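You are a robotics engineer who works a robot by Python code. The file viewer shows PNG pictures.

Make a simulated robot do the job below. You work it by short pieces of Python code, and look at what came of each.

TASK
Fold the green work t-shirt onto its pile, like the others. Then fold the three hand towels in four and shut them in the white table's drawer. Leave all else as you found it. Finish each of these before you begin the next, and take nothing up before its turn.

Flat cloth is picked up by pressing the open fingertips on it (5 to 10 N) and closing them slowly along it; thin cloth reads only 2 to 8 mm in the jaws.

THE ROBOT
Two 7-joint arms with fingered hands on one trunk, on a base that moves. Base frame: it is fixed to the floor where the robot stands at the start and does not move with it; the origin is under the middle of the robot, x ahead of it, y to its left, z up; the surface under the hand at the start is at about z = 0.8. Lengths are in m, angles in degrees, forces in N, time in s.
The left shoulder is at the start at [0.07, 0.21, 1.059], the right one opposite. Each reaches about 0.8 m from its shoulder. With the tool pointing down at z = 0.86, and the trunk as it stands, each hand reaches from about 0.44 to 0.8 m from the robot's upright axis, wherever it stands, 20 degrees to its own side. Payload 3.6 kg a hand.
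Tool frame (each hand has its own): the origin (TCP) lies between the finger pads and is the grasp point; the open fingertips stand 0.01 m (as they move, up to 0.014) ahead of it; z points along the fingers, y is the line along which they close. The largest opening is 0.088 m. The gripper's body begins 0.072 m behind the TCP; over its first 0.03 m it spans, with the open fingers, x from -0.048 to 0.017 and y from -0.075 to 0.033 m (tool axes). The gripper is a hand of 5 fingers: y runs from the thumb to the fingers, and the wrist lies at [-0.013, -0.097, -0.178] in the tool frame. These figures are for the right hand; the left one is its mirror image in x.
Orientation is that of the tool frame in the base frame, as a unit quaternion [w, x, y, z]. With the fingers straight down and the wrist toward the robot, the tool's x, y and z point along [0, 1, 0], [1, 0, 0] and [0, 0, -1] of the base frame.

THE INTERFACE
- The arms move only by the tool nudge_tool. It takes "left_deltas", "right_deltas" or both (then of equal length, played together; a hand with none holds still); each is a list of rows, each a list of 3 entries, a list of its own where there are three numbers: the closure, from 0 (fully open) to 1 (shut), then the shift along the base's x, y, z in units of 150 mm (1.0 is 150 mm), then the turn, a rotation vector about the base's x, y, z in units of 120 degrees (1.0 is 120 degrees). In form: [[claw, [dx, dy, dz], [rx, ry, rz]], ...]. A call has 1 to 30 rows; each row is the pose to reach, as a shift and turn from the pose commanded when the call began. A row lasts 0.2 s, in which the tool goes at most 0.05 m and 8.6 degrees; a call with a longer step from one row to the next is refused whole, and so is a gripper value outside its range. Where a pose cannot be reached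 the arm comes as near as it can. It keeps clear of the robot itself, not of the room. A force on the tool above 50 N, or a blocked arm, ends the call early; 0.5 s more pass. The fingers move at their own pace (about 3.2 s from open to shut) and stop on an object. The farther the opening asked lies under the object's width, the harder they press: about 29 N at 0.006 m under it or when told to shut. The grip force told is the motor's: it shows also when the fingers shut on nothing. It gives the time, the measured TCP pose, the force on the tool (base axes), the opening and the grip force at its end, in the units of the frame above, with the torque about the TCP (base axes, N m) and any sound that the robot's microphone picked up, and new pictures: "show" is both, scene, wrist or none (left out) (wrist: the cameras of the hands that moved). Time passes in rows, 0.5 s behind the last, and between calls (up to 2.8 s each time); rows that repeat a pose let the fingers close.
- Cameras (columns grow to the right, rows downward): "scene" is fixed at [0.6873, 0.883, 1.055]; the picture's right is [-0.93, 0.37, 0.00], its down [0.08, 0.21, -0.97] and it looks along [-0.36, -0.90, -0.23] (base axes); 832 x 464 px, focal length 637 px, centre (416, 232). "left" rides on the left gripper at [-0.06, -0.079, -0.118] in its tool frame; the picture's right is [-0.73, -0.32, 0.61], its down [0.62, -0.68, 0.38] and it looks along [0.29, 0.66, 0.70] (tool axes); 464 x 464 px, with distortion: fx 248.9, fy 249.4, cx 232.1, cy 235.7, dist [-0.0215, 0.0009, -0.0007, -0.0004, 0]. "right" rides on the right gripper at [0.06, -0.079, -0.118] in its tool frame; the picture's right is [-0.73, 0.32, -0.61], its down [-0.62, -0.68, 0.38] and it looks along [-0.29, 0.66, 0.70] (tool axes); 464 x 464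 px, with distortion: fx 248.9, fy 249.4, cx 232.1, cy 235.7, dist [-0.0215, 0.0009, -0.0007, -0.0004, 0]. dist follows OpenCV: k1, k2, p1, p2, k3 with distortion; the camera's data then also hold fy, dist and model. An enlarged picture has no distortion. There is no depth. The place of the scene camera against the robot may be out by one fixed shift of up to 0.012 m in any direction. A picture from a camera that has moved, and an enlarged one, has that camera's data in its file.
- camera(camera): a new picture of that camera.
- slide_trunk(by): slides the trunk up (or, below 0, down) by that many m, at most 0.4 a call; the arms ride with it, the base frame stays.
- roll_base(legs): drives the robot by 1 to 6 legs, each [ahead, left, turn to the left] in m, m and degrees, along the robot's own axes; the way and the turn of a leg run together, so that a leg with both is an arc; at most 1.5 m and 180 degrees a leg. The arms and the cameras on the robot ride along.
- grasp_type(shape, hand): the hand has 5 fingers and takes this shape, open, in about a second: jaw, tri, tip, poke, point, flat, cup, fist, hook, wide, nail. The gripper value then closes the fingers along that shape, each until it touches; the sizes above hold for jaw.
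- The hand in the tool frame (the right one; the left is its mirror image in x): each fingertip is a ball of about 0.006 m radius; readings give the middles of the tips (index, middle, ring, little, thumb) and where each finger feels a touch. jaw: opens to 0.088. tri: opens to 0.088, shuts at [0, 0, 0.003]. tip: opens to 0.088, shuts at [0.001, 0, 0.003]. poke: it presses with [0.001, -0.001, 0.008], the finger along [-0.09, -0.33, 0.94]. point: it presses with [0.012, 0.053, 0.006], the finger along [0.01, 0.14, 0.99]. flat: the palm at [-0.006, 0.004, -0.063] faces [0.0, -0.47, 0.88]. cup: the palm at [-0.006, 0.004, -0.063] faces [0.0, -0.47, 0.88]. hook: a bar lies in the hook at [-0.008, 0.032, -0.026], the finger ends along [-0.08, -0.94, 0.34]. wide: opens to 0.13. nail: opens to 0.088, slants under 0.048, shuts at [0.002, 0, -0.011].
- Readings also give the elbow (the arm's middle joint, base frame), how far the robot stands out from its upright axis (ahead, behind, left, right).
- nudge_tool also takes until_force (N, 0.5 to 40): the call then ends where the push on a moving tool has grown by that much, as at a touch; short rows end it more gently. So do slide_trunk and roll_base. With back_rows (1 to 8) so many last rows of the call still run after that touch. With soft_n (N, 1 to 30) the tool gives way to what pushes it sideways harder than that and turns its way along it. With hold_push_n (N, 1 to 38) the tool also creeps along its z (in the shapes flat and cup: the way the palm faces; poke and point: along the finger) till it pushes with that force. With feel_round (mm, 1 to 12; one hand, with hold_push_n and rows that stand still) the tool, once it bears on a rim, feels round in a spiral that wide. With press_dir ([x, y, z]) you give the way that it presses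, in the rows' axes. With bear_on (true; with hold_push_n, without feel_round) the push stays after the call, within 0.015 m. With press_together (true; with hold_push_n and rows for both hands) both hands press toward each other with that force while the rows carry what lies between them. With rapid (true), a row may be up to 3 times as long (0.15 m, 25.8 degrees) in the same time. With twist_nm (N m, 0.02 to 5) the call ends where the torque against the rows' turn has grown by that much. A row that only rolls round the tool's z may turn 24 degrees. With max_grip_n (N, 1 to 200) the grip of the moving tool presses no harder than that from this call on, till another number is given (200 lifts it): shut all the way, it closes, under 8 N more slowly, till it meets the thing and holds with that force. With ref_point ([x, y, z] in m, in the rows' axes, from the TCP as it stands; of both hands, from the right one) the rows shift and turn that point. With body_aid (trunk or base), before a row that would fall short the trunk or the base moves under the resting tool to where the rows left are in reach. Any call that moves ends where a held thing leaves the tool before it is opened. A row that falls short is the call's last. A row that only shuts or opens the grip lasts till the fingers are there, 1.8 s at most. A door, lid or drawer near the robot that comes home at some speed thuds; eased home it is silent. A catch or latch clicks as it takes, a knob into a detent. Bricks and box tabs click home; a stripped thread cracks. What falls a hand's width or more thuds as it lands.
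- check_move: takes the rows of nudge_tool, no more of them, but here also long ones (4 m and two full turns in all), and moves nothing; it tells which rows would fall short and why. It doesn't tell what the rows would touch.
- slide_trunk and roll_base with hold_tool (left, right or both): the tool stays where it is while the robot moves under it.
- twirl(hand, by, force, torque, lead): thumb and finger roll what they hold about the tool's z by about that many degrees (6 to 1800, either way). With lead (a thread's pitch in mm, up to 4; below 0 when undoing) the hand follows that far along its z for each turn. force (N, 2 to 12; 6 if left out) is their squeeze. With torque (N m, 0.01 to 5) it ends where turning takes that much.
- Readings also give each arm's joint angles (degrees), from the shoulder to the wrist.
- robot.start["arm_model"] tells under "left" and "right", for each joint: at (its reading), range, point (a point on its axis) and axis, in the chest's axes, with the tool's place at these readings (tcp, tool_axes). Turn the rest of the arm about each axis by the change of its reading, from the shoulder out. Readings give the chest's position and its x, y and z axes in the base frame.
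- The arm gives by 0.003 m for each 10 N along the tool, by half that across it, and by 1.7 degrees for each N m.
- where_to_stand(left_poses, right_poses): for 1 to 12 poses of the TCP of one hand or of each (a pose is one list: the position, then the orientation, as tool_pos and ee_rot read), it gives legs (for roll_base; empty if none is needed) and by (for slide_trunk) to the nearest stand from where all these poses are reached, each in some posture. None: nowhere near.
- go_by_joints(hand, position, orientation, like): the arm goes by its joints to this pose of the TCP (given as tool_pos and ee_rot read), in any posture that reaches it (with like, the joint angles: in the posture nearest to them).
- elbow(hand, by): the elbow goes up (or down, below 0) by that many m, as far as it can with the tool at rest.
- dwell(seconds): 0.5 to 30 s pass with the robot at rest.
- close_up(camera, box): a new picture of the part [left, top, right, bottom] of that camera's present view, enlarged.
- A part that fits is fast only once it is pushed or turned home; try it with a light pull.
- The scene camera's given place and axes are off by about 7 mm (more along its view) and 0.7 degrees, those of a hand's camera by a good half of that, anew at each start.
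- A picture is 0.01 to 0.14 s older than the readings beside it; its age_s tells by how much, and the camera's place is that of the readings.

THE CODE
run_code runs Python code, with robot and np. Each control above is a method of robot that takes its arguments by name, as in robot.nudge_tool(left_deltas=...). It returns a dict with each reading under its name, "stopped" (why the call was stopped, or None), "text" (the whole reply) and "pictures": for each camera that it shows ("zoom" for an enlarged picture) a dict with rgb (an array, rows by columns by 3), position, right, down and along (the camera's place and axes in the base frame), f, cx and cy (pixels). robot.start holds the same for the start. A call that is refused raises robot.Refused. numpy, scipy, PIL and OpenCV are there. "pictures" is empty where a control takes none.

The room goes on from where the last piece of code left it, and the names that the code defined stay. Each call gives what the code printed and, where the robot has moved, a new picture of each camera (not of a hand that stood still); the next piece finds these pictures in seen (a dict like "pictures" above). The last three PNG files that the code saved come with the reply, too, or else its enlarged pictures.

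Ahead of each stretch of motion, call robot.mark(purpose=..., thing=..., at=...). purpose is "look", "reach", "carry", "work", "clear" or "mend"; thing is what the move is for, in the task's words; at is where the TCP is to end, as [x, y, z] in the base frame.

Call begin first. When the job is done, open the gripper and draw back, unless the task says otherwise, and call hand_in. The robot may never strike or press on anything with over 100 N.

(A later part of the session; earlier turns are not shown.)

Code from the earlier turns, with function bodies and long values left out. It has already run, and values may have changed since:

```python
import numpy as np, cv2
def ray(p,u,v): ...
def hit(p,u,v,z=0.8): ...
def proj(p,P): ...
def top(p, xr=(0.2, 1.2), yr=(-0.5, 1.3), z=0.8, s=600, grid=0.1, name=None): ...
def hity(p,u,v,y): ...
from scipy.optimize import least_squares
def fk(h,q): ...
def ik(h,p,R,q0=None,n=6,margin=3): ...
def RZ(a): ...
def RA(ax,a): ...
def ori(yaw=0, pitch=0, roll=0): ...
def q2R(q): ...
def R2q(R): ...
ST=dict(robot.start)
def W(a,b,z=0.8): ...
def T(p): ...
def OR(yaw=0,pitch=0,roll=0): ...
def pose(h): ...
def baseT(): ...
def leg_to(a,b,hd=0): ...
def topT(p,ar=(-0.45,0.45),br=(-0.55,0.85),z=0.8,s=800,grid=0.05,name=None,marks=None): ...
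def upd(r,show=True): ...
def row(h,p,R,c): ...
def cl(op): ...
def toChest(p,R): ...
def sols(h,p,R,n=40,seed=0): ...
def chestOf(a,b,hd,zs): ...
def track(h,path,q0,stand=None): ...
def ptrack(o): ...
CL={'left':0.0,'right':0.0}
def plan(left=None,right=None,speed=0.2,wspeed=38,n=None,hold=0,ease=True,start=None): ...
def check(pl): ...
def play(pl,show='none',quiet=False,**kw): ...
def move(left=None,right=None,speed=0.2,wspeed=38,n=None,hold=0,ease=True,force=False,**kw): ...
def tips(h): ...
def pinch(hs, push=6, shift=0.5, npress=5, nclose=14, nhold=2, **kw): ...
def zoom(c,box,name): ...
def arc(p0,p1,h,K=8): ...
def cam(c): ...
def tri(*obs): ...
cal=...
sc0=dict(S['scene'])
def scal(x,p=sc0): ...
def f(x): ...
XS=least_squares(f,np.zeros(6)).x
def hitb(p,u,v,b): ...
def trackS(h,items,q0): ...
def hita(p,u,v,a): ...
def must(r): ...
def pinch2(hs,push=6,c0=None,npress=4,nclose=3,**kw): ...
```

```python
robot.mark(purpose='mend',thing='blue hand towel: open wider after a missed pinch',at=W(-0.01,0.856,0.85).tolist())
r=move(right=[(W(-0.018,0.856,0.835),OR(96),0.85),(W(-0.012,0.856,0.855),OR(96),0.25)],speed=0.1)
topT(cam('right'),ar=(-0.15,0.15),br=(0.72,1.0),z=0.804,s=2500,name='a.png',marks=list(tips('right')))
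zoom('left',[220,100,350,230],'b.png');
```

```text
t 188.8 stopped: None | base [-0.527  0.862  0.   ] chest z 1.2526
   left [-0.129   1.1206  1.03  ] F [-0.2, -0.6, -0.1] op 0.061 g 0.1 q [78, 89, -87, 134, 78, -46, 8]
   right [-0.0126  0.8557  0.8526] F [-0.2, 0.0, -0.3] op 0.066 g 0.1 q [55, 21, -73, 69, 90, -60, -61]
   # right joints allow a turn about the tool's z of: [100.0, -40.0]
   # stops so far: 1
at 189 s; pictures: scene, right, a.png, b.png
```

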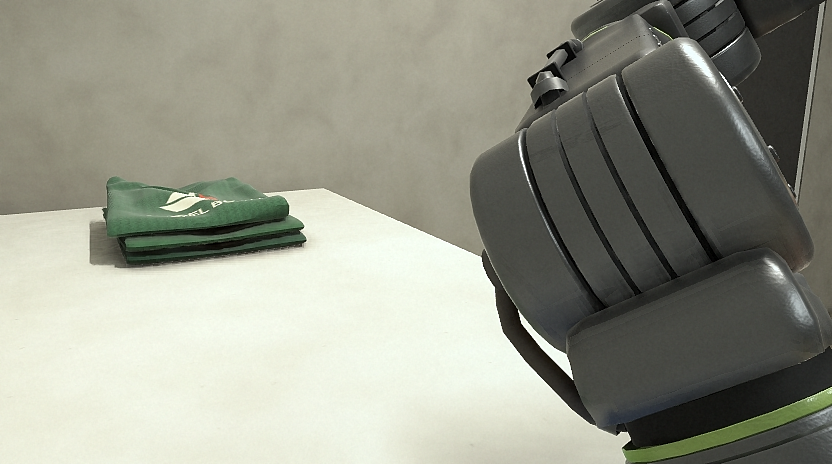

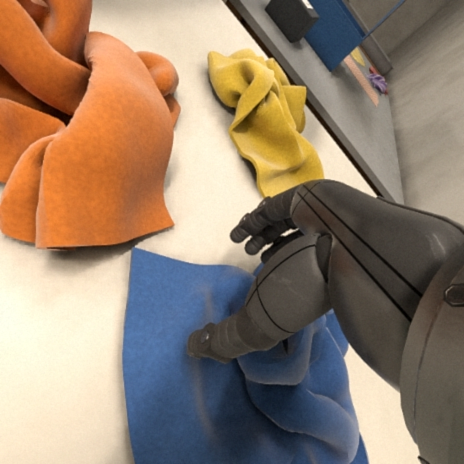

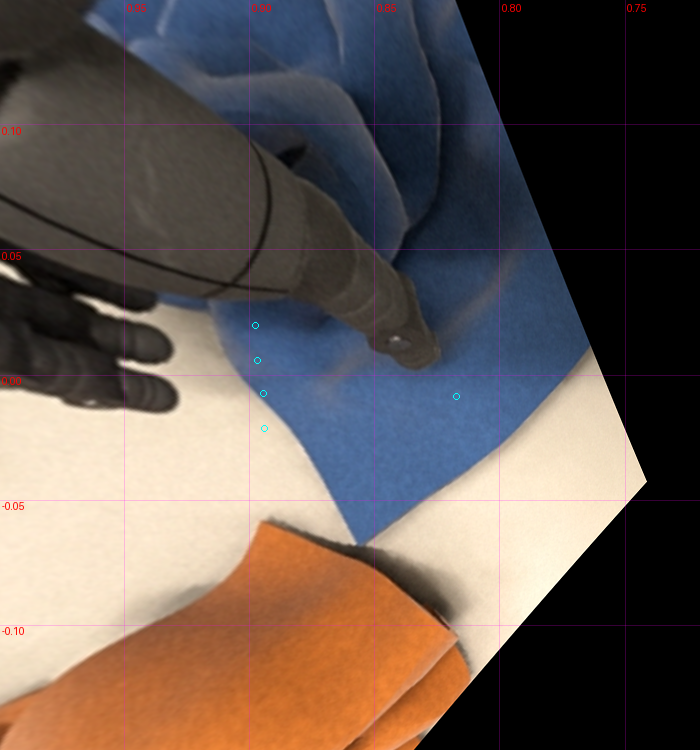

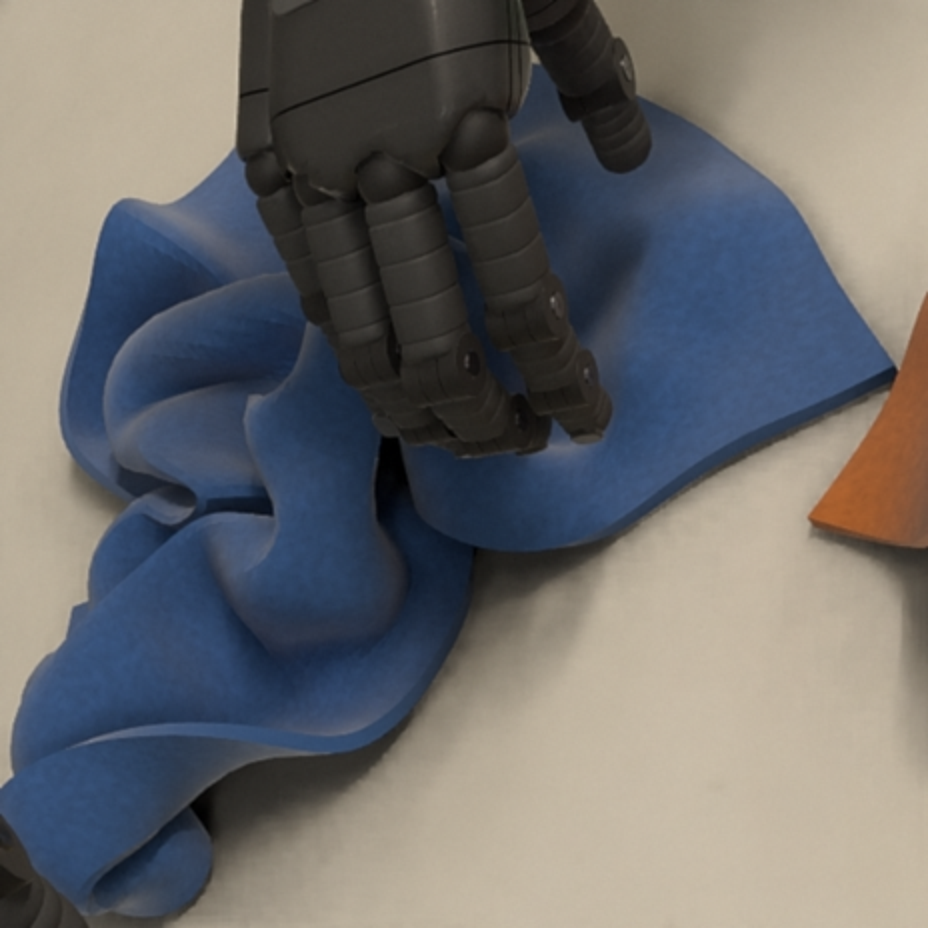

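```python
must(move(right=[(W(-0.018,0.845,0.816),OR(80),0.25)],n=4,quiet=True))
robot.mark(purpose='work',thing='blue hand towel: pinch its corner',at=W(-0.018,0.845,0.811).tolist())
r=pinch(['right'],push=9,shift=0.0,npress=5,nclose=13,nhold=3)
print(ST['right_fingertips'])
zoom('right',[120,170,350,400],'a.png'); zoom('left',[230,110,350,230],'b.png');
```

```text
t 197.1 stopped: None | base [-0.527  0.862  0.   ] chest z 1.2527
   left [-0.1295  1.1206  1.0301] F [0.7, 0.8, -0.2] op 0.061 g 0.0 q [78, 89, -87, 134, 78, -46, 8]
   right [-0.0167  0.8456  0.8119] F [1.6, -0.7, 8.7] op 0.0104 g 29.2 q [49, 24, -74, 74, 80, -48, -44]
   # right joints allow a turn about the tool's z of: [100.0, -50.0]
   # stops so far: 1
[[0.0022, 0.0127, 0.0031], [-0.009, 0.0131, 0.0032], [-0.0222, 0.0078, 0.0014], [-0.0354, 0.0093, -0.01], [-0.0004, -0.0003, -0.0017]]
at 197 s; pictures: scene, right, a.png, b.png
```

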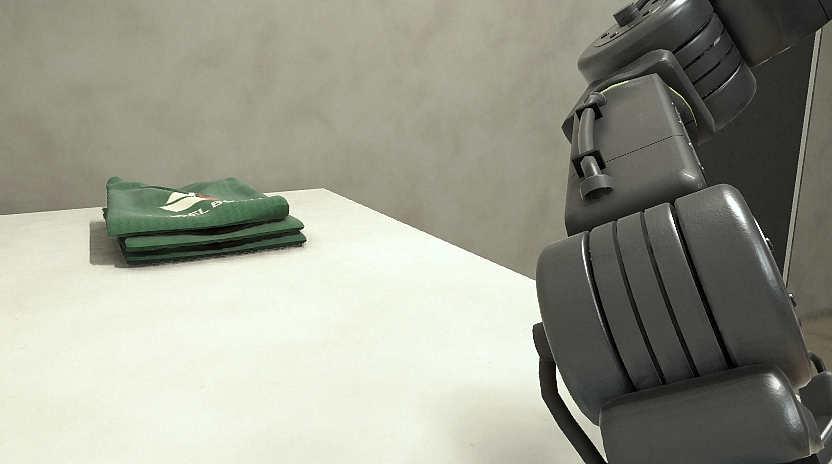

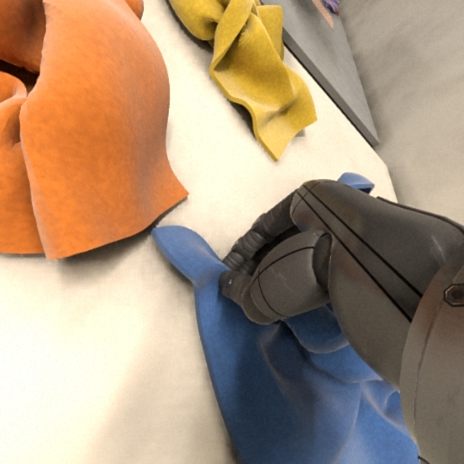

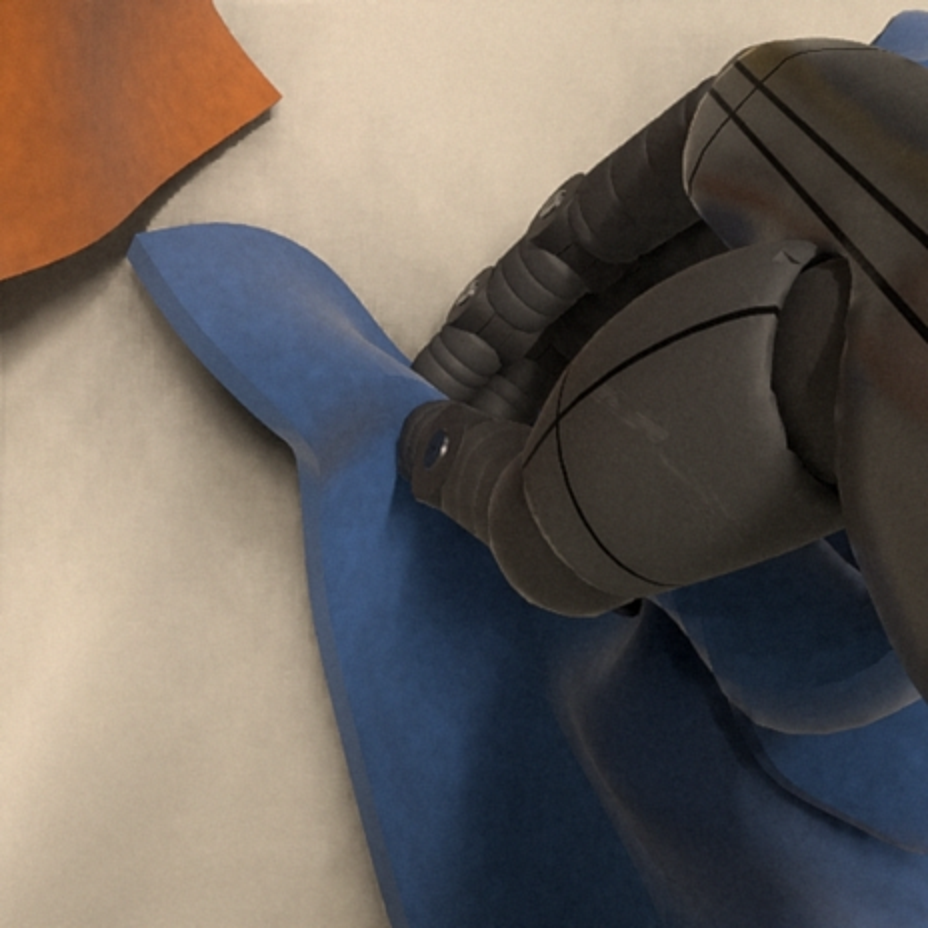

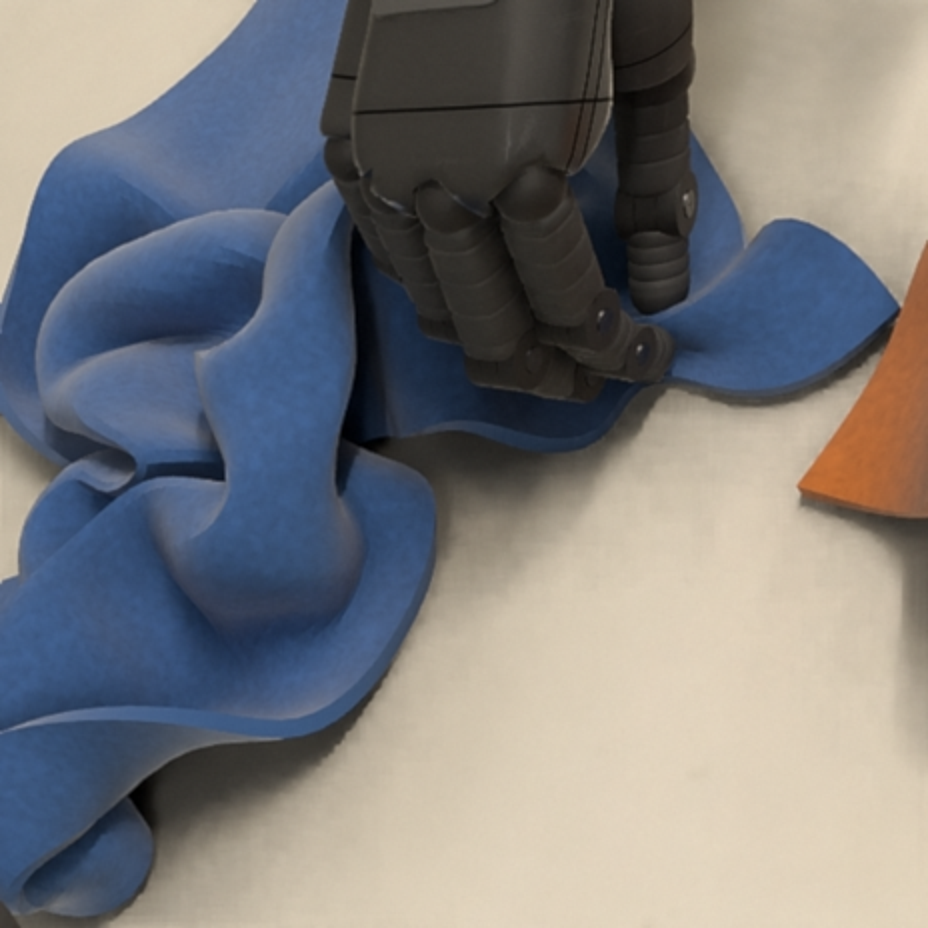

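```python
robot.mark(purpose='carry',thing='blue hand towel: lift it by a corner to let it hang out',at=W(-0.05,0.3,1.36).tolist())
r=must(move(right=[(W(-0.012,0.843,0.86),OR(80),1),(W(0.0,0.80,0.98),OR(72,5),1),(W(0.0,0.74,1.12),OR(60,15),1)],speed=0.16))
```

```text
t 199.9 stopped: None | base [-0.527  0.862  0.   ] chest z 1.2528
   left [-0.1289  1.12    1.0301] F [0.9, 0.9, -0.3] op 0.061 g 0.1 q [78, 89, -87, 134, 78, -46, 8]
   right [-1.0000e-03  7.3920e-01  1.1159e+00] F [-0.4, 0.1, -1.3] op 0.0078 g 29.1 q [64, 53, -55, 109, 90, -57, -13]
   # right joints allow a turn about the tool's z of: [170.0, -70.0]
   # stops so far: 1
at 200 s; pictures: scene, right
```

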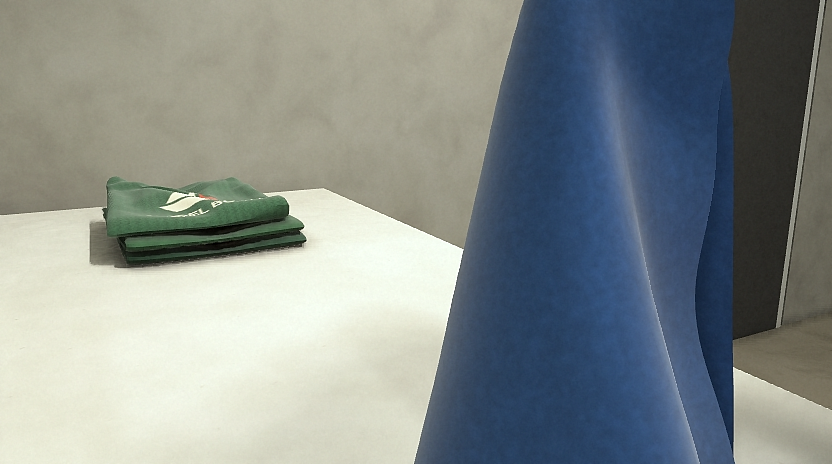

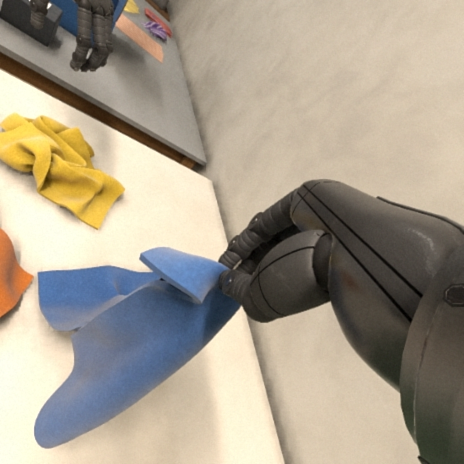

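```python
must(upd(robot.slide_trunk(by=0.14),False))
must(upd(robot.roll_base(legs=[leg_to(-0.60,0.28)])))
zoom('left',[150,0,464,314],'a.png');
```

```text
t 209.1 stopped: None | base [-0.594  0.296  0.8  ] chest z 1.3924
   left [-0.2037  0.5571  1.1704] F [0.1, 0.9, 0.1] op 0.061 g 0.0 q [82, 89, -91, 134, 78, -46, 8]
   right [-0.0699  0.1783  1.2558] F [-0.1, 0.4, -1.3] op 0.0078 g 29.2 q [64, 54, -55, 109, 90, -57, -13]
   # stops so far: 1
at 210 s; pictures: scene, right, left, a.png
```

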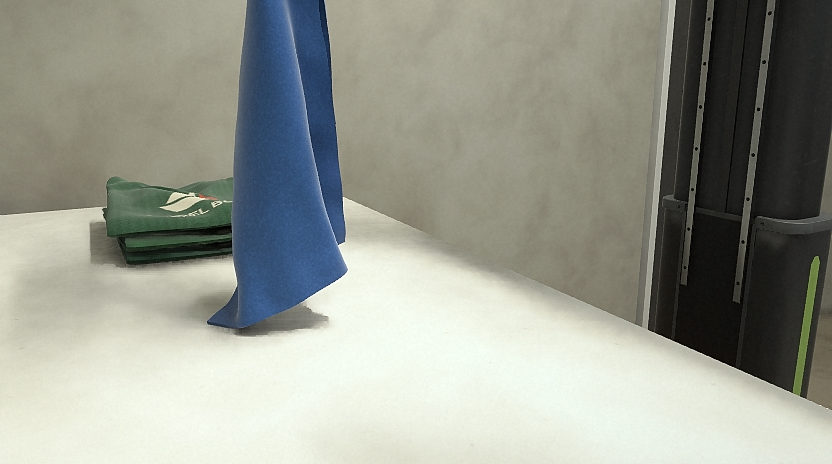

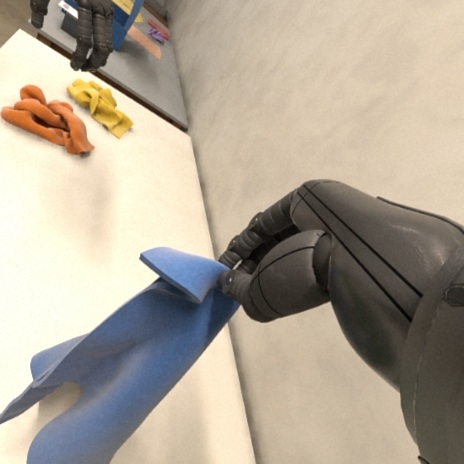

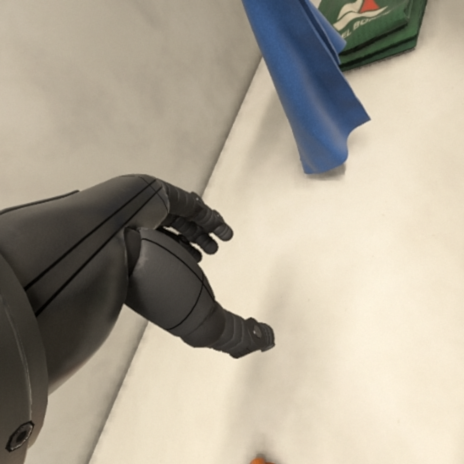

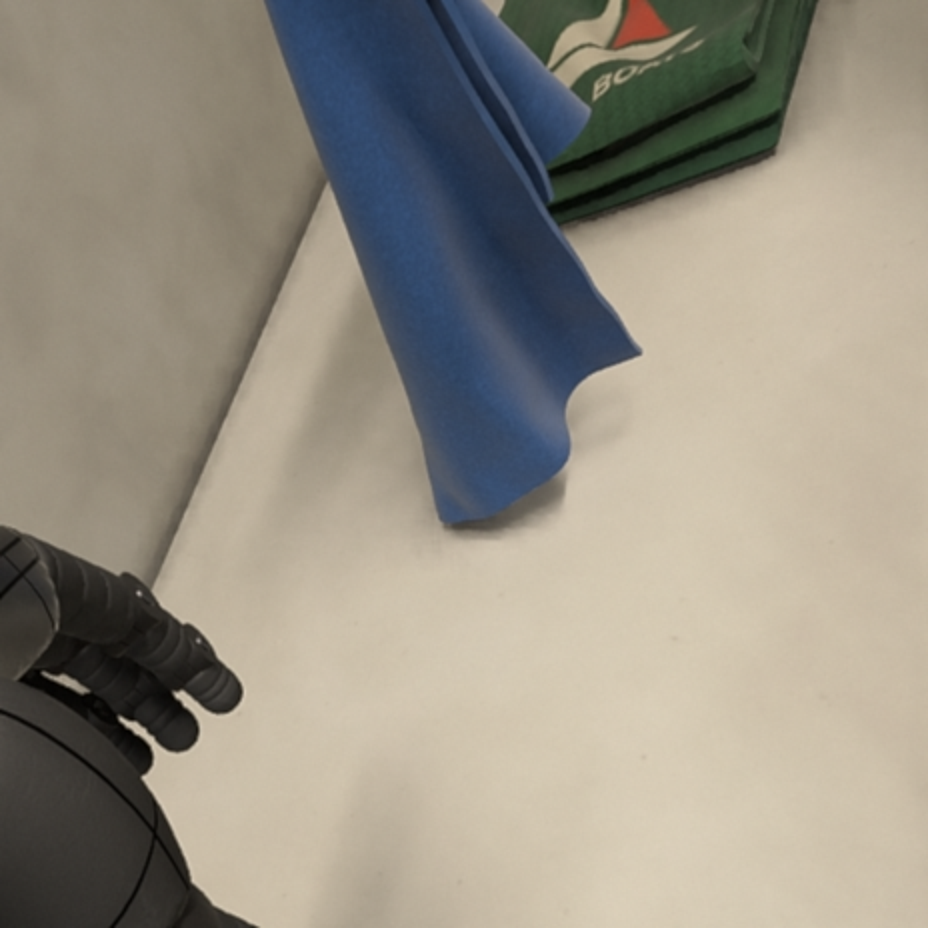

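```python
def scam(p=None): return scal(XS,p if p is not None else cam('scene'))
zl=zoom('left',[230,0,410,180],'a.png'); zs_=scam(zoom('scene',[60,0,680,346],'b.png')); zr=zoom('right',[0,230,234,464],'c.png')
pL=cam('left'); pR=cam('right'); pS=scam()
for uv in [(343,242),(347,272),(207,322)]:
    print(uv,tri((pL,366.7,119),(pS,*uv)))
print(tri((pL,366.7,119),(pR,0,421)))
print(tri((pL,342,158),(pS,347,272)))
```

```text
(343, 242) (array([-0.1227,  0.1588,  0.8687]), [1.8, 3.0])
(347, 272) (array([-0.1216,  0.1442,  0.8367]), [8.7, 14.5])
(207, 322) (array([-0.0096, -0.0509,  0.6881]), [10.7, 21.2])
(array([-0.1232,  0.1649,  0.8789]), [0.3, 0.6])
(array([-0.0936,  0.2419,  0.8574]), [2.7, 5.0])
at 213 s; pictures: a.png, b.png, c.png
```

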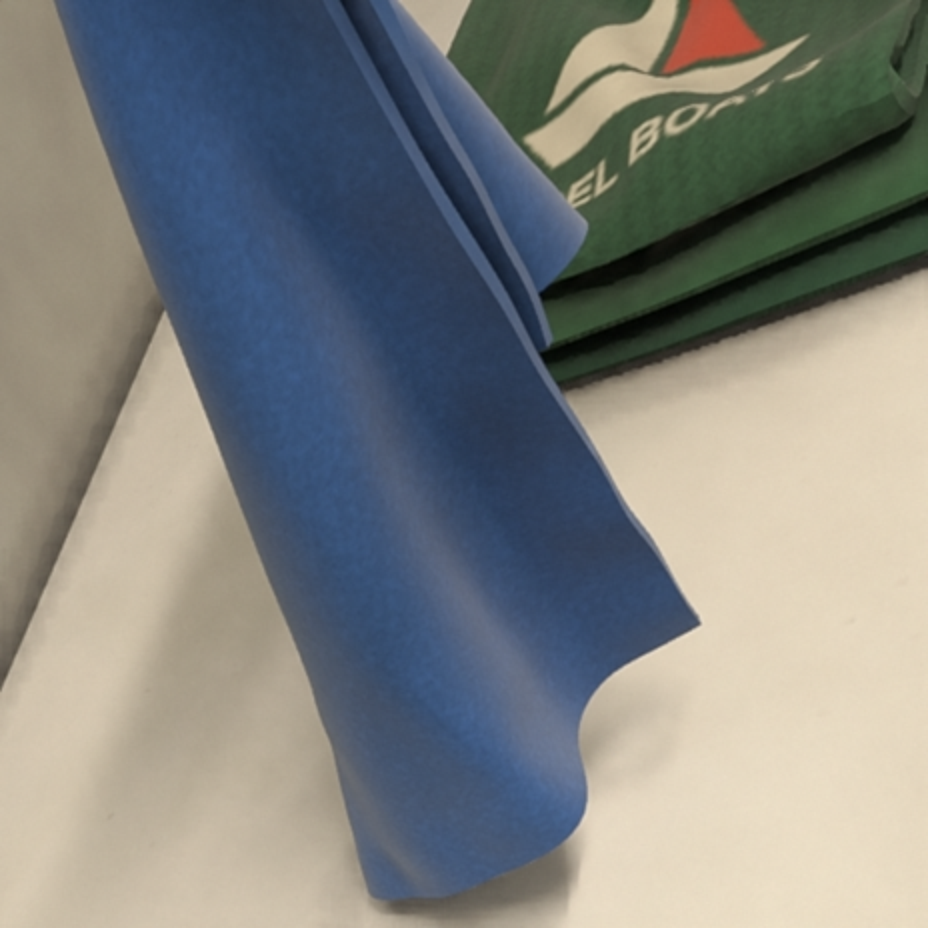

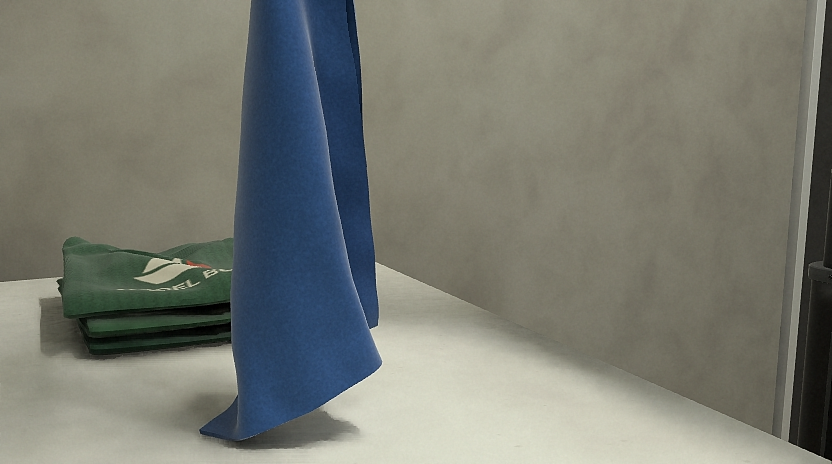

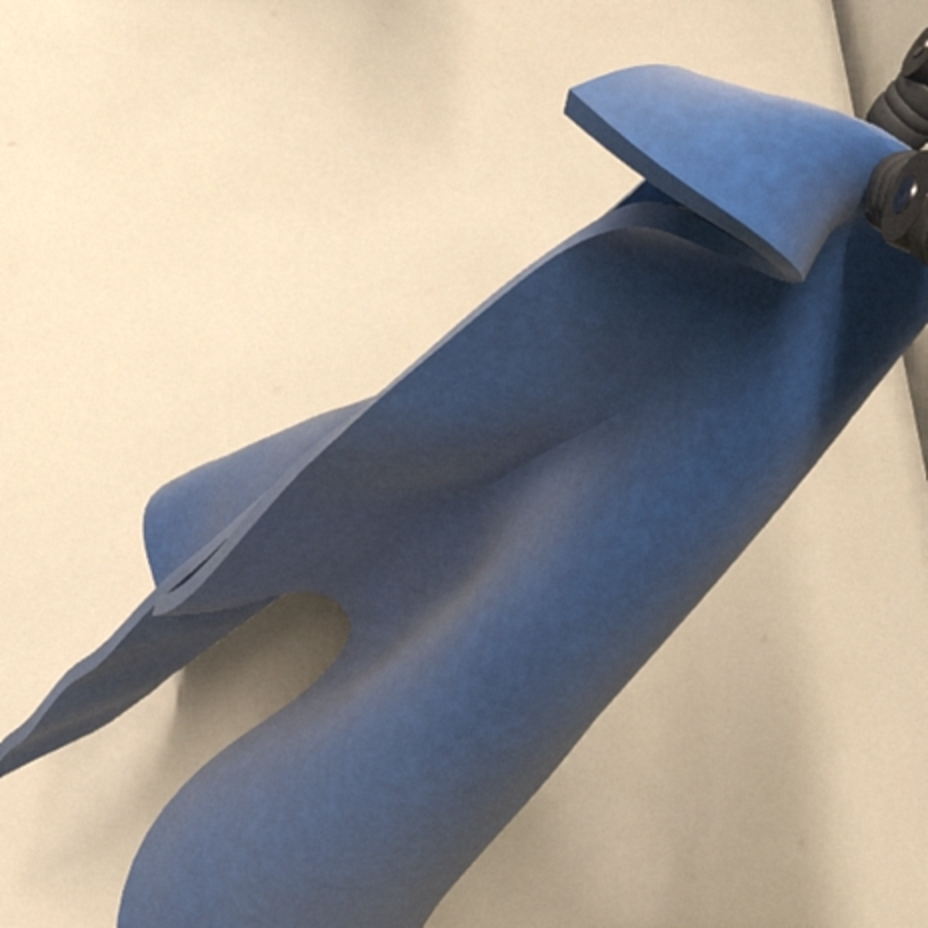

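```python
print('short corner',tri((zl,550/2,347/2),(zr,155/2,612/2)),'long',tri((zl,700/2,625/2),(pR,-1,423)),'held tip',T(hit(zr,568/2,100/2,1.245)).round(3))
def elbows(): return {h:T(ST[h+'_elbow']).round(2).tolist() for h in ('left','right')}
robot.mark(purpose='reach',thing='blue hand towel, its second corner',at=W(-0.11,0.26,0.98).tolist())
pl=plan(left=[(W(-0.2,0.47,1.08),OR(-5,0,-45),0.35),(W(-0.175,0.36,0.98),OR(32,0,-88),0.4)],right=[(W(-0.07,0.19,1.32),OR(25,20),1),(W(-0.07,0.20,1.36),OR(-10,25),1)],speed=0.2)
ptrack(track('left',[(p,R) for p,R,c in pl['left'][::4]+pl['left'][-1:]],ST['left_joint angles']))
ptrack(track('right',[(p,R) for p,R,c in pl['right'][::4]+pl['right'][-1:]],ST['right_joint angles']))
if check(pl):
    must(play(pl)); print(elbows())
```

```text
short corner (array([-0.1143,  0.1755,  1.0149]), [1.7, 2.4]) long (array([-0.1241,  0.1632,  0.873 ]), [2.3, 1.8]) held tip [-0.121  0.191  1.245]
     [ 74  89 -85 133  79 -45   9] margin 11 err 0.0 0.0
     [ 59  85 -83 130  75 -27  30] margin 14 err 0.0 0.0
     [ 16  74 -54 124  46 -12  70] margin 20 err 0.0 0.0
     [  3  54 -55 111  99  21  16] margin 33 err 0.0 0.0
     [  3  34 -61  92  79  41  39] margin 40 err 0.0 0.0
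     [  1  34 -59  92  77  39  39] margin 42 err 0.0 0.0
     [ 73  56 -66 109  93 -51 -10] margin 30 err 0.0 0.0
     [ 83  58 -73 119  71 -50  25] margin 25 err 0.0 0.0
     [104  55 -93 126  53 -58  63] margin 18 err 0.0 0.0
     [ 131   41 -118  127   51  -67   96] margin 14 err 0.0 0.0
     [ 143   25 -129  124   60  -70  114] margin 11 err 0.0 0.0
     [ 144   25 -130  124   60  -70  114] margin 11 err 0.0 0.0
t 217.3 stopped: None | base [-0.594  0.295  0.8  ] chest z 1.3925
   left [-0.1752  0.3614  0.9795] F [-2.6, 0.8, 0.4] op 0.0529 g 0.1 q [-20, 6, -15, 92, -19, 18, 107]
   right [-0.0706  0.2021  1.3592] F [-0.5, -0.7, -1.3] op 0.0075 g 29.3 q [132, 32, -116, 125, 55, -81, 107]
   # left joints allow a turn about the tool's z of: [80.0, -200.0]
   # right joints allow a turn about the tool's z of: [90.0, -170.0]
   # stops so far: 1
{'left': [-0.61, 0.53, 1.1], 'right': [-0.31, -0.05, 1.56]}
at 218 s; pictures: scene, right, left
```

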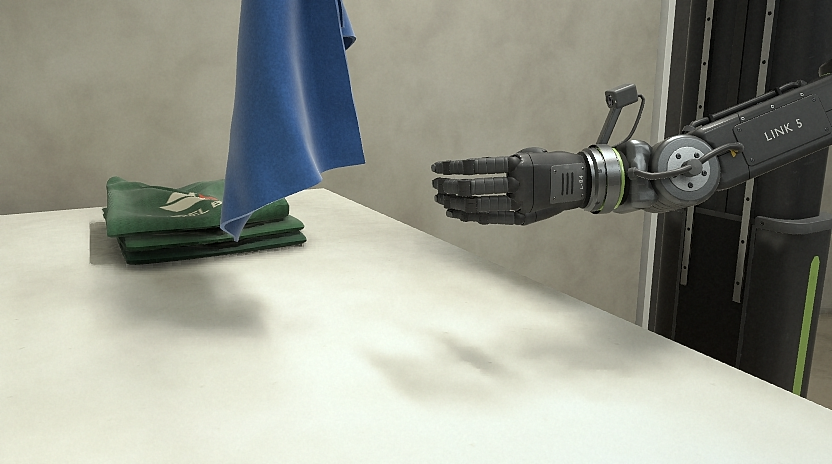

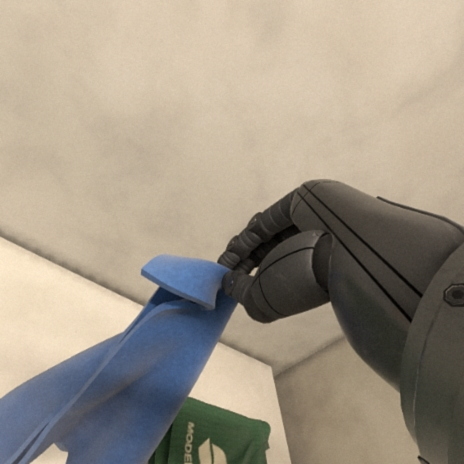

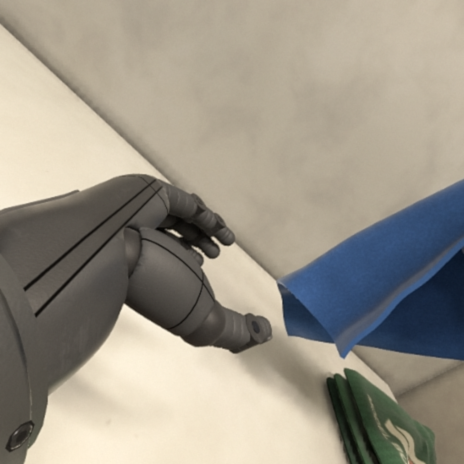

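```python
zs0=zoom('scene',[290,110,490,222],'a.png'); zl=zoom('left',[250,230,420,400],'b.png')
q=scam(zs0); print([ (proj(q,W(*t))).round(0) for t in tips('left')])
print(tips('left').round(4))
```

```text
[array([645., 235.]), array([644., 301.]), array([652., 357.]), array([696., 417.]), array([771., 223.])]
[[-0.1464  0.3754  0.984 ]
 [-0.1457  0.377   0.9695]
 [-0.1467  0.3786  0.9568]
 [-0.1519  0.3894  0.9445]
 [-0.2018  0.3411  0.9797]]
at 219 s; pictures: a.png, b.png
```

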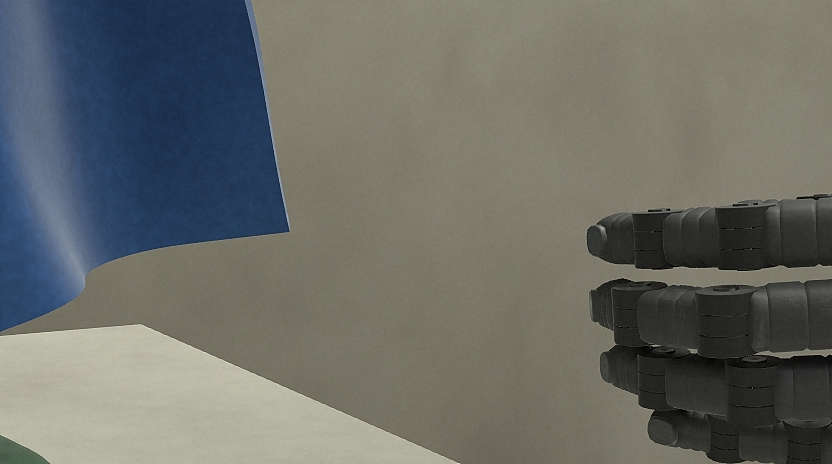

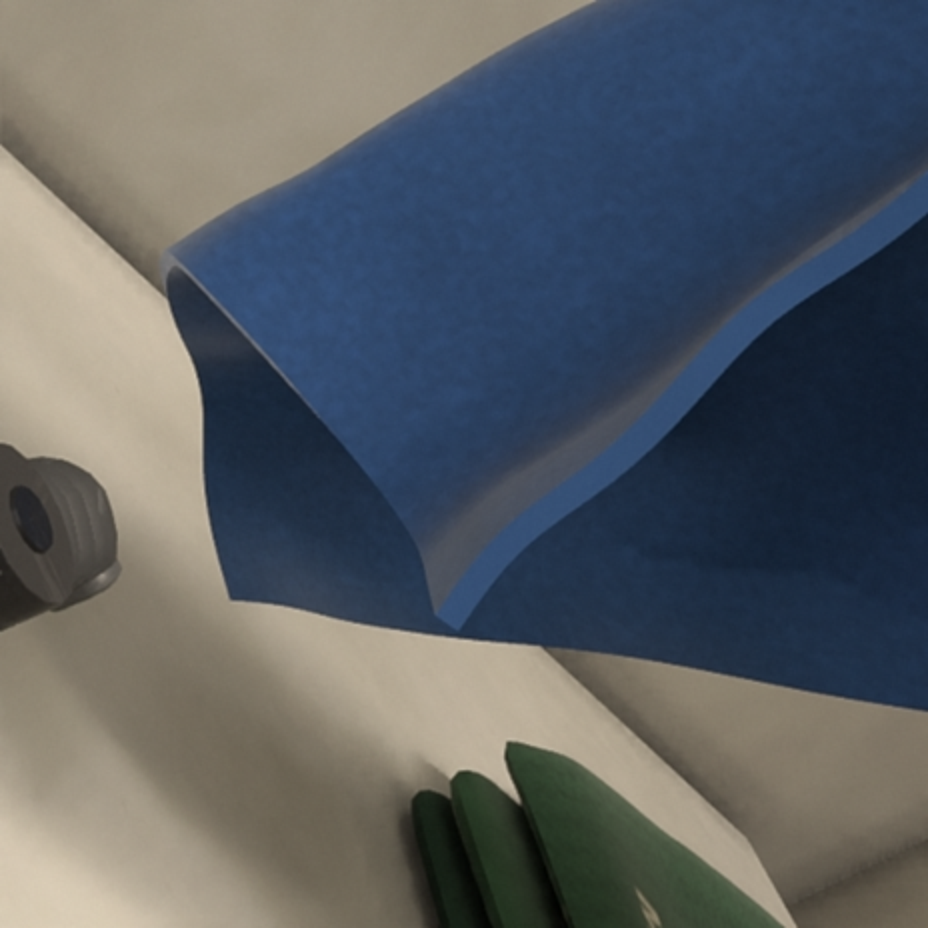

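```python
def z2s(z,u,v):  # zoom pixel -> scene pixel
    return proj(sc0,np.array(z['position'])+ray(z,u,v))
cal2=[(W(*P),np.array(uv,float),2.5) for P,uv in cal]
tl=tips('left')
for t,uv in zip(tl[:4],[(615,240),(616,305),(626,367),(675,430)]): cal2.append((W(*t),z2s(zs0,*uv),2.0))
cal2+= [(W(0.0408,0.5462,0.957),np.array([302,273.]),2.5),(W(0.105,0.556,0.96),np.array([184,290.]),3),(np.array([0.5126,0.0816,0.9684]),np.array([318,156.]),2),(np.array([0.2321,0.3697,0.9686]),np.array([647,172.]),2)]
def f(x):
    q=scal(x); return np.r_[np.concatenate([(proj(q,P)-uv)/s for P,uv,s in cal2]),x[:3]/0.015,x[3:]/0.012]
XS=least_squares(f,np.zeros(6)).x; print(np.degrees(XS[:3]).round(2),XS[3:].round(4),f(XS)[:-6].round(1))
q=scam(zs0)
c,e=tri((zl,449/2,620/2),(q,288,231)); print('corner',c,e)
print('bulge',tri((zl,172/2,262/2),(q,86,280)))
print('low corner',tri((zl,231/2,599/2),(scam(),221,227)))
def edgepts(pa,uva,pb,curve_b):
    out=[]
    cb=np.concatenate([np.linspace(curve_b[i],curve_b[i+1],30) for i in range(len(curve_b)-1)])
    for u,v in uva:
        rs=[tri((pa,u,v),(pb,x,y)) for x,y in cb]; out.append(min(rs,key=lambda r:sum(r[1])))
    return out
print('bottom edge',edgepts(zl,[(210,270),(185,237),(150,196)],q,[(288,231),(200,240),(140,252),(100,265),(86,280)]))
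print('long edge',edgepts(zl,[(260,268),(320,225),(400,140)],q,[(288,231),(275,150),(262,60),(252,0),(235,-100)]))
```

```text
[ 0.34 -0.67  0.67] [0.0062 0.0109 0.0104] [ 1.   0.  -1.1  1.4 -0.9 -0.7 -2.6  0.6  0.7  0.1  0.6  0.2  0.3 -0.5
 -0.2 -0.9 -0.6  0.   0.4  0.1  0.8  0.1  1.1  0.1]
corner [-0.1252  0.2296  0.9718] [2.9, 3.7]
bulge (array([-0.0546,  0.2765,  0.9658]), [8.3, 14.9])
low corner (array([0.0097, 0.1362, 0.887 ]), [17.6, 9.2])
bottom edge [(array([-0.0892,  0.2127,  0.9664]), [1.6, 2.4]), (array([-0.0845,  0.2286,  0.9683]), [0.2, 0.3]), (array([-0.0662,  0.2403,  0.9647]), [0.0, 0.1])]
long edge [(array([-0.1213,  0.2331,  0.9916]), [0.3, 0.3]), (array([-0.1184,  0.2326,  1.016 ]), [0.1, 0.2]), (array([-0.1111,  0.2377,  1.0527]), [0.3, 0.3])]
at 219 s; pictures: none, as the robot has not moved
```

```python
robot.mark(purpose='reach',thing='blue hand towel, its second corner',at=W(-0.103,0.227,0.992).tolist())
r=must(move(left=[(W(-0.168,0.28,0.99),OR(52,0,-88),0.4),(W(-0.135,0.249,0.992),OR(56,0,-88),0.42),(W(-0.103,0.227,0.992),OR(56,0,-88),0.45)],speed=0.12))
zoom('left',[150,170,380,400],'a.png'); zoom('scene',[240,80,460,203],'b.png');
```

```text
t 223.1 stopped: None | base [-0.594  0.295  0.8  ] chest z 1.3926
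   left [-0.1027  0.2265  0.9924] F [-2.8, 1.5, 0.0] op 0.0485 g 0.1 q [12, -2, -62, 67, 92, 62, 17]
   right [-0.0705  0.2012  1.3593] F [-1.0, -0.3, -0.9] op 0.0075 g 28.7 q [132, 32, -116, 125, 55, -81, 107]
   # left joints allow a turn about the tool's z of: [360.0, -70.0]
   # stops so far: 1
at 224 s; pictures: scene, left, a.png, b.png
```

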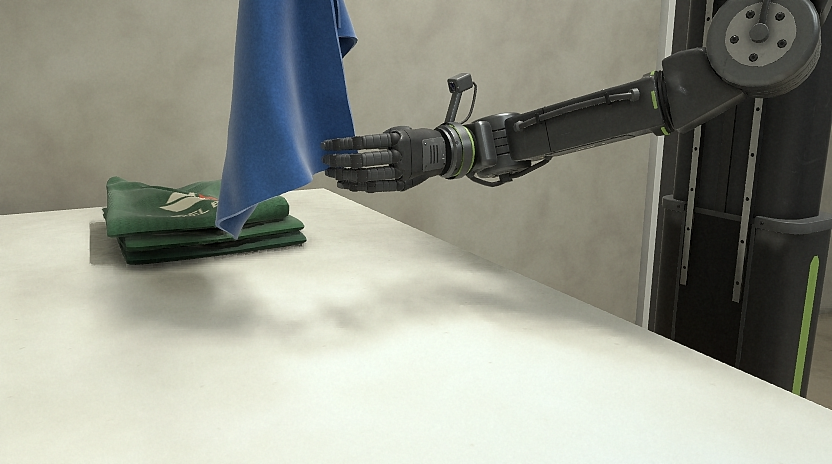

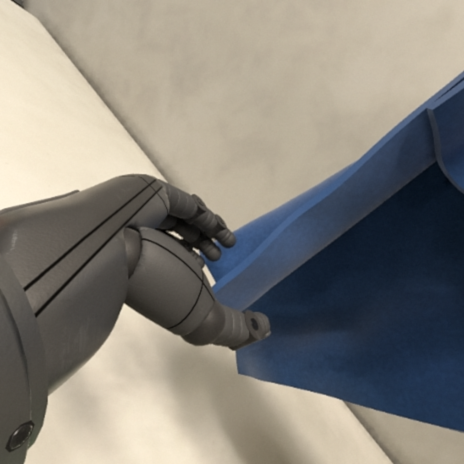

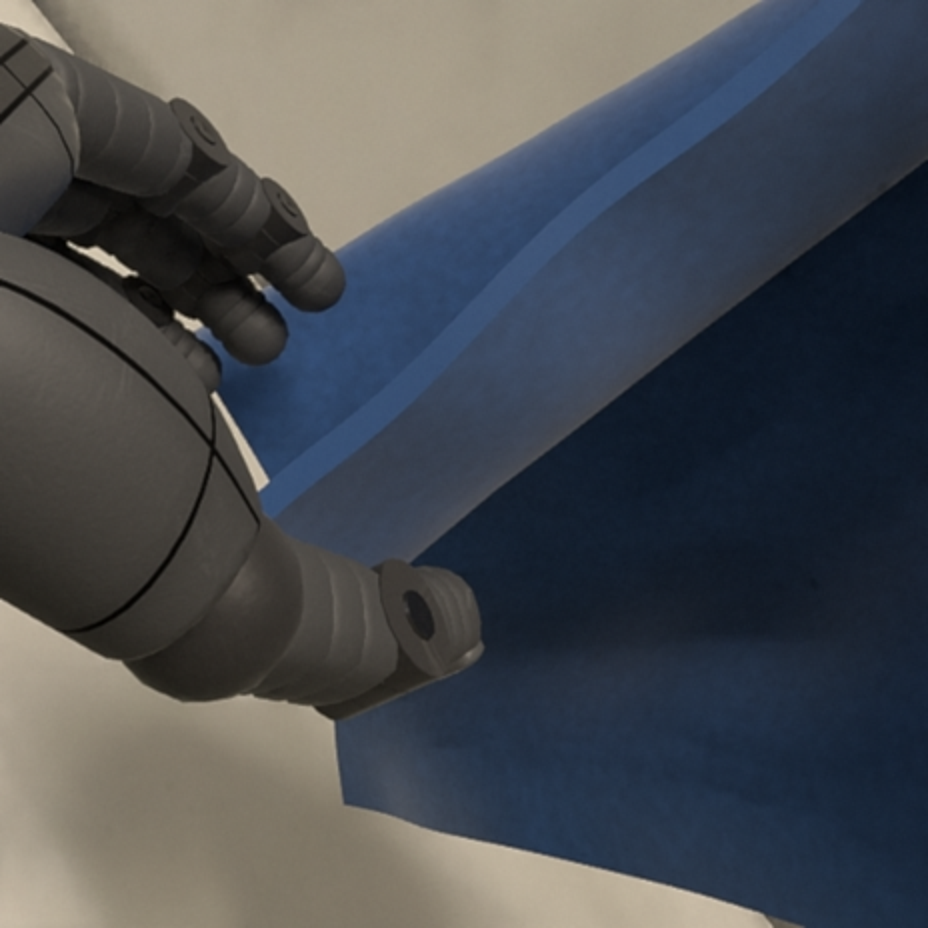

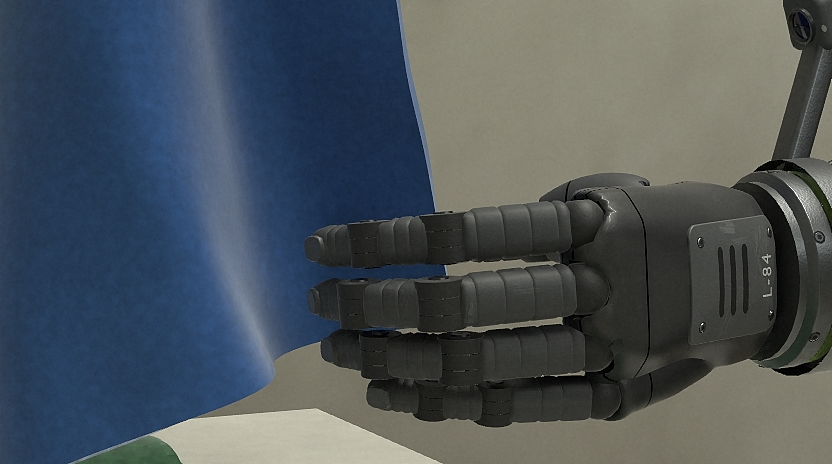

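```python
robot.mark(purpose='work',thing='blue hand towel: take the second corner and spread it',at=W(-0.2,0.41,1.13).tolist())
r=must(move(left=[(None,None,1.0)],n=2,hold=2,ease=False))
pl=plan(left=[(W(-0.13,0.30,1.02),OR(40,0,-70),1),(W(-0.17,0.385,1.08),OR(12,0,-45),1),(W(-0.19,0.405,1.13),OR(-10,5,-25),1)],
        right=[(W(-0.10,0.16,1.32),OR(15,20),1),(W(-0.16,0.09,1.22),OR(50,10),1),(W(-0.19,0.045,1.13),OR(80,5),1)],speed=0.18)
print([round(float(np.linalg.norm(a[0]-b[0])),3) for a,b in zip(pl['left'],pl['right'])])
if ST['left_opening']>0.001 and check(pl): must(play(pl)); print(elbows())
```

```text
t 227.1 stopped: None | base [-0.594  0.295  0.8  ] chest z 1.3926
   left [-0.1028  0.2264  0.9924] F [-2.7, 1.2, 0.1] op 0.0 g 29.1 q [12, -2, -62, 67, 92, 62, 17]
   right [-0.0706  0.2012  1.3592] F [-1.3, -0.4, -1.3] op 0.0075 g 28.8 q [132, 32, -116, 125, 55, -81, 107]
   # left joints allow a turn about the tool's z of: [360.0, -70.0]
   # stops so far: 1
[0.365, 0.358, 0.347, 0.337, 0.329, 0.323, 0.32, 0.32, 0.324, 0.328, 0.333, 0.341, 0.35, 0.357, 0.36]
at 227 s; pictures: scene, left
```

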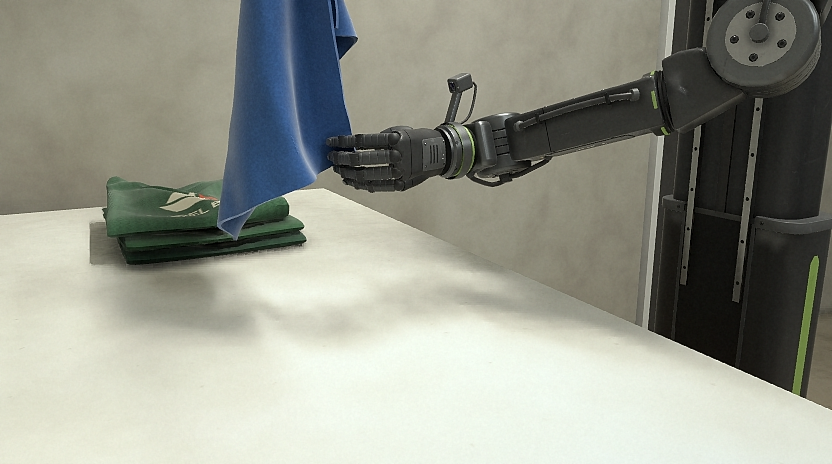

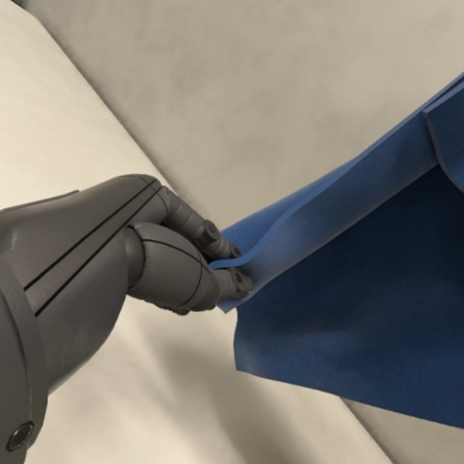

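```python
if check(pl): must(play(pl)); print(elbows())
```

```text
CHECK: ['left hand would fall short: row 12, 13, 14, 15 (row 12: joint 3, 5 at its end (1 is at the shoulder); short by 0.016 m and 7.0 degrees; another posture of the arm reaches the last pose; with body_aid the robot looks for a place from which the rows are in reach)']
at 228 s; pictures: scene
```

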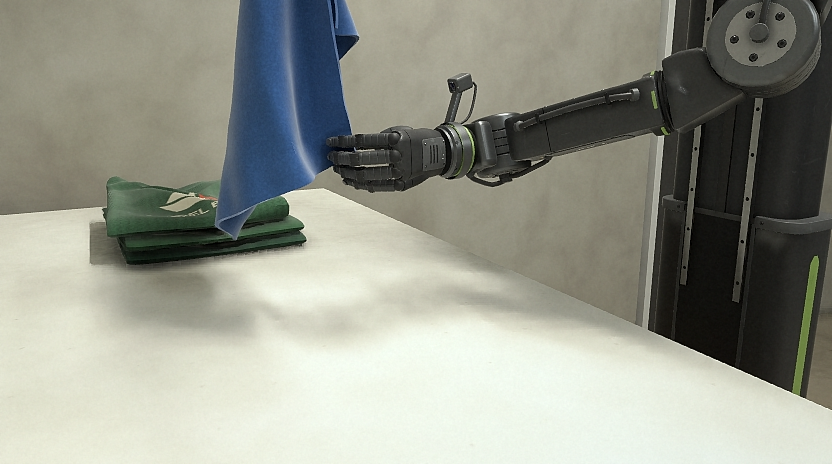

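```python
def chk(left=None,right=None):
    kw={}
    for h,w in (('left',left),('right',right)):
        if w: kw[h+'_deltas']=[row(h,x[0],x[1],1) for x in w]
    r=robot.check_move(**kw)
    return [l for l in r['text'].split('\n') if 'fingertips at' not in l and not l.startswith('at ')]
tail=[(W(-0.19,0.405,1.13),OR(-10,5,-25)),(W(-0.17,0.405,1.04),OR(-10,0,-20)),(W(-0.06,0.405,0.93),OR(-10,0,-20)),(W(-0.19,0.405,0.84),OR(-20,20,-15))]
cands={'A':[(W(-0.15,0.31,0.99),OR(38,0,-88)),(W(-0.175,0.37,1.0),OR(20,0,-85)),(W(-0.19,0.40,1.06),OR(-5,0,-60))],
'B':[(W(-0.15,0.31,0.99),OR(30,0,-88)),(W(-0.175,0.37,1.02),OR(0,0,-80)),(W(-0.19,0.40,1.08),OR(-15,0,-50))],
'C':[(W(-0.13,0.30,1.0),OR(25,0,-80)),(W(-0.17,0.38,1.05),OR(-5,0,-65)),(W(-0.19,0.40,1.1),OR(-15,0,-42))]}
for k,c in cands.items(): print(k,chk(left=c+tail))
```

```text
A ['left hand would fall short: row 4, 5, 6 (row 4: joint 3, 5 at its end (1 is at the shoulder); short by 0.024 m and 12.0 degrees; another posture of the arm reaches the last pose; with body_aid the robot looks for a place from which the rows are in reach)']
B ['every row is in reach']
C ['every row is in reach']
at 228 s; pictures: scene
```

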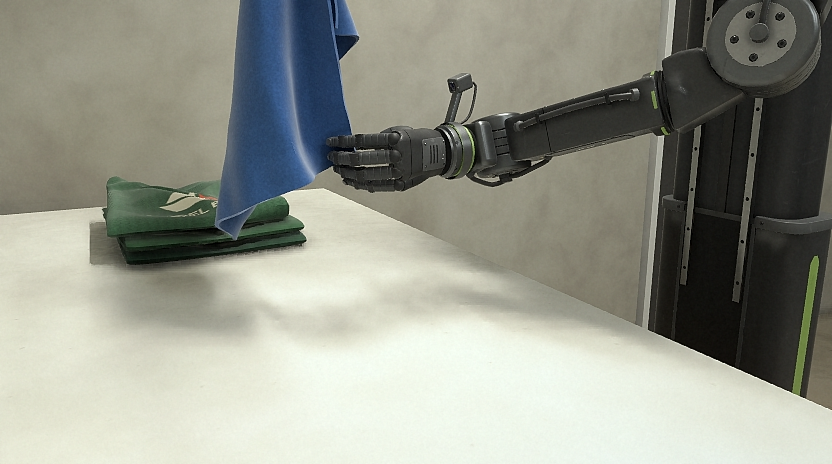

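```python
pl=plan(left=[(p,R,1) for p,R in cands['C']]+[(W(-0.19,0.405,1.13),OR(-10,5,-25),1)],
        right=[(W(-0.09,0.175,1.33),OR(10,22),1),(W(-0.13,0.13,1.27),OR(35,15),1),(W(-0.17,0.08,1.19),OR(60,8),1),(W(-0.19,0.045,1.13),OR(80,5),1)],speed=0.18)
print(max([round(float(np.linalg.norm(a[0]-b[0])),3) for a,b in zip(pl['left'],pl['right'])]))
if check(pl): must(play(pl)); print(elbows())
```

```text
0.368
t 232.1 stopped: None | base [-0.594  0.295  0.8  ] chest z 1.3916
   left [-0.1901  0.4054  1.1303] F [-0.4, 0.5, -0.4] op 0.0 g 28.9 q [30, 60, -51, 138, 35, -56, 69]
   right [-0.1904  0.0456  1.1306] F [-0.1, 0.3, -0.8] op 0.0044 g 29.2 q [104, 79, -123, 115, 124, -46, -65]
   # left joints allow a turn about the tool's z of: [30.0, -30.0]
   # right joints allow a turn about the tool's z of: [170.0, -140.0]
   # stops so far: 1
{'left': [-0.43, 0.76, 1.25], 'right': [-0.44, -0.21, 1.4]}
at 232 s; pictures: scene, right, left
```

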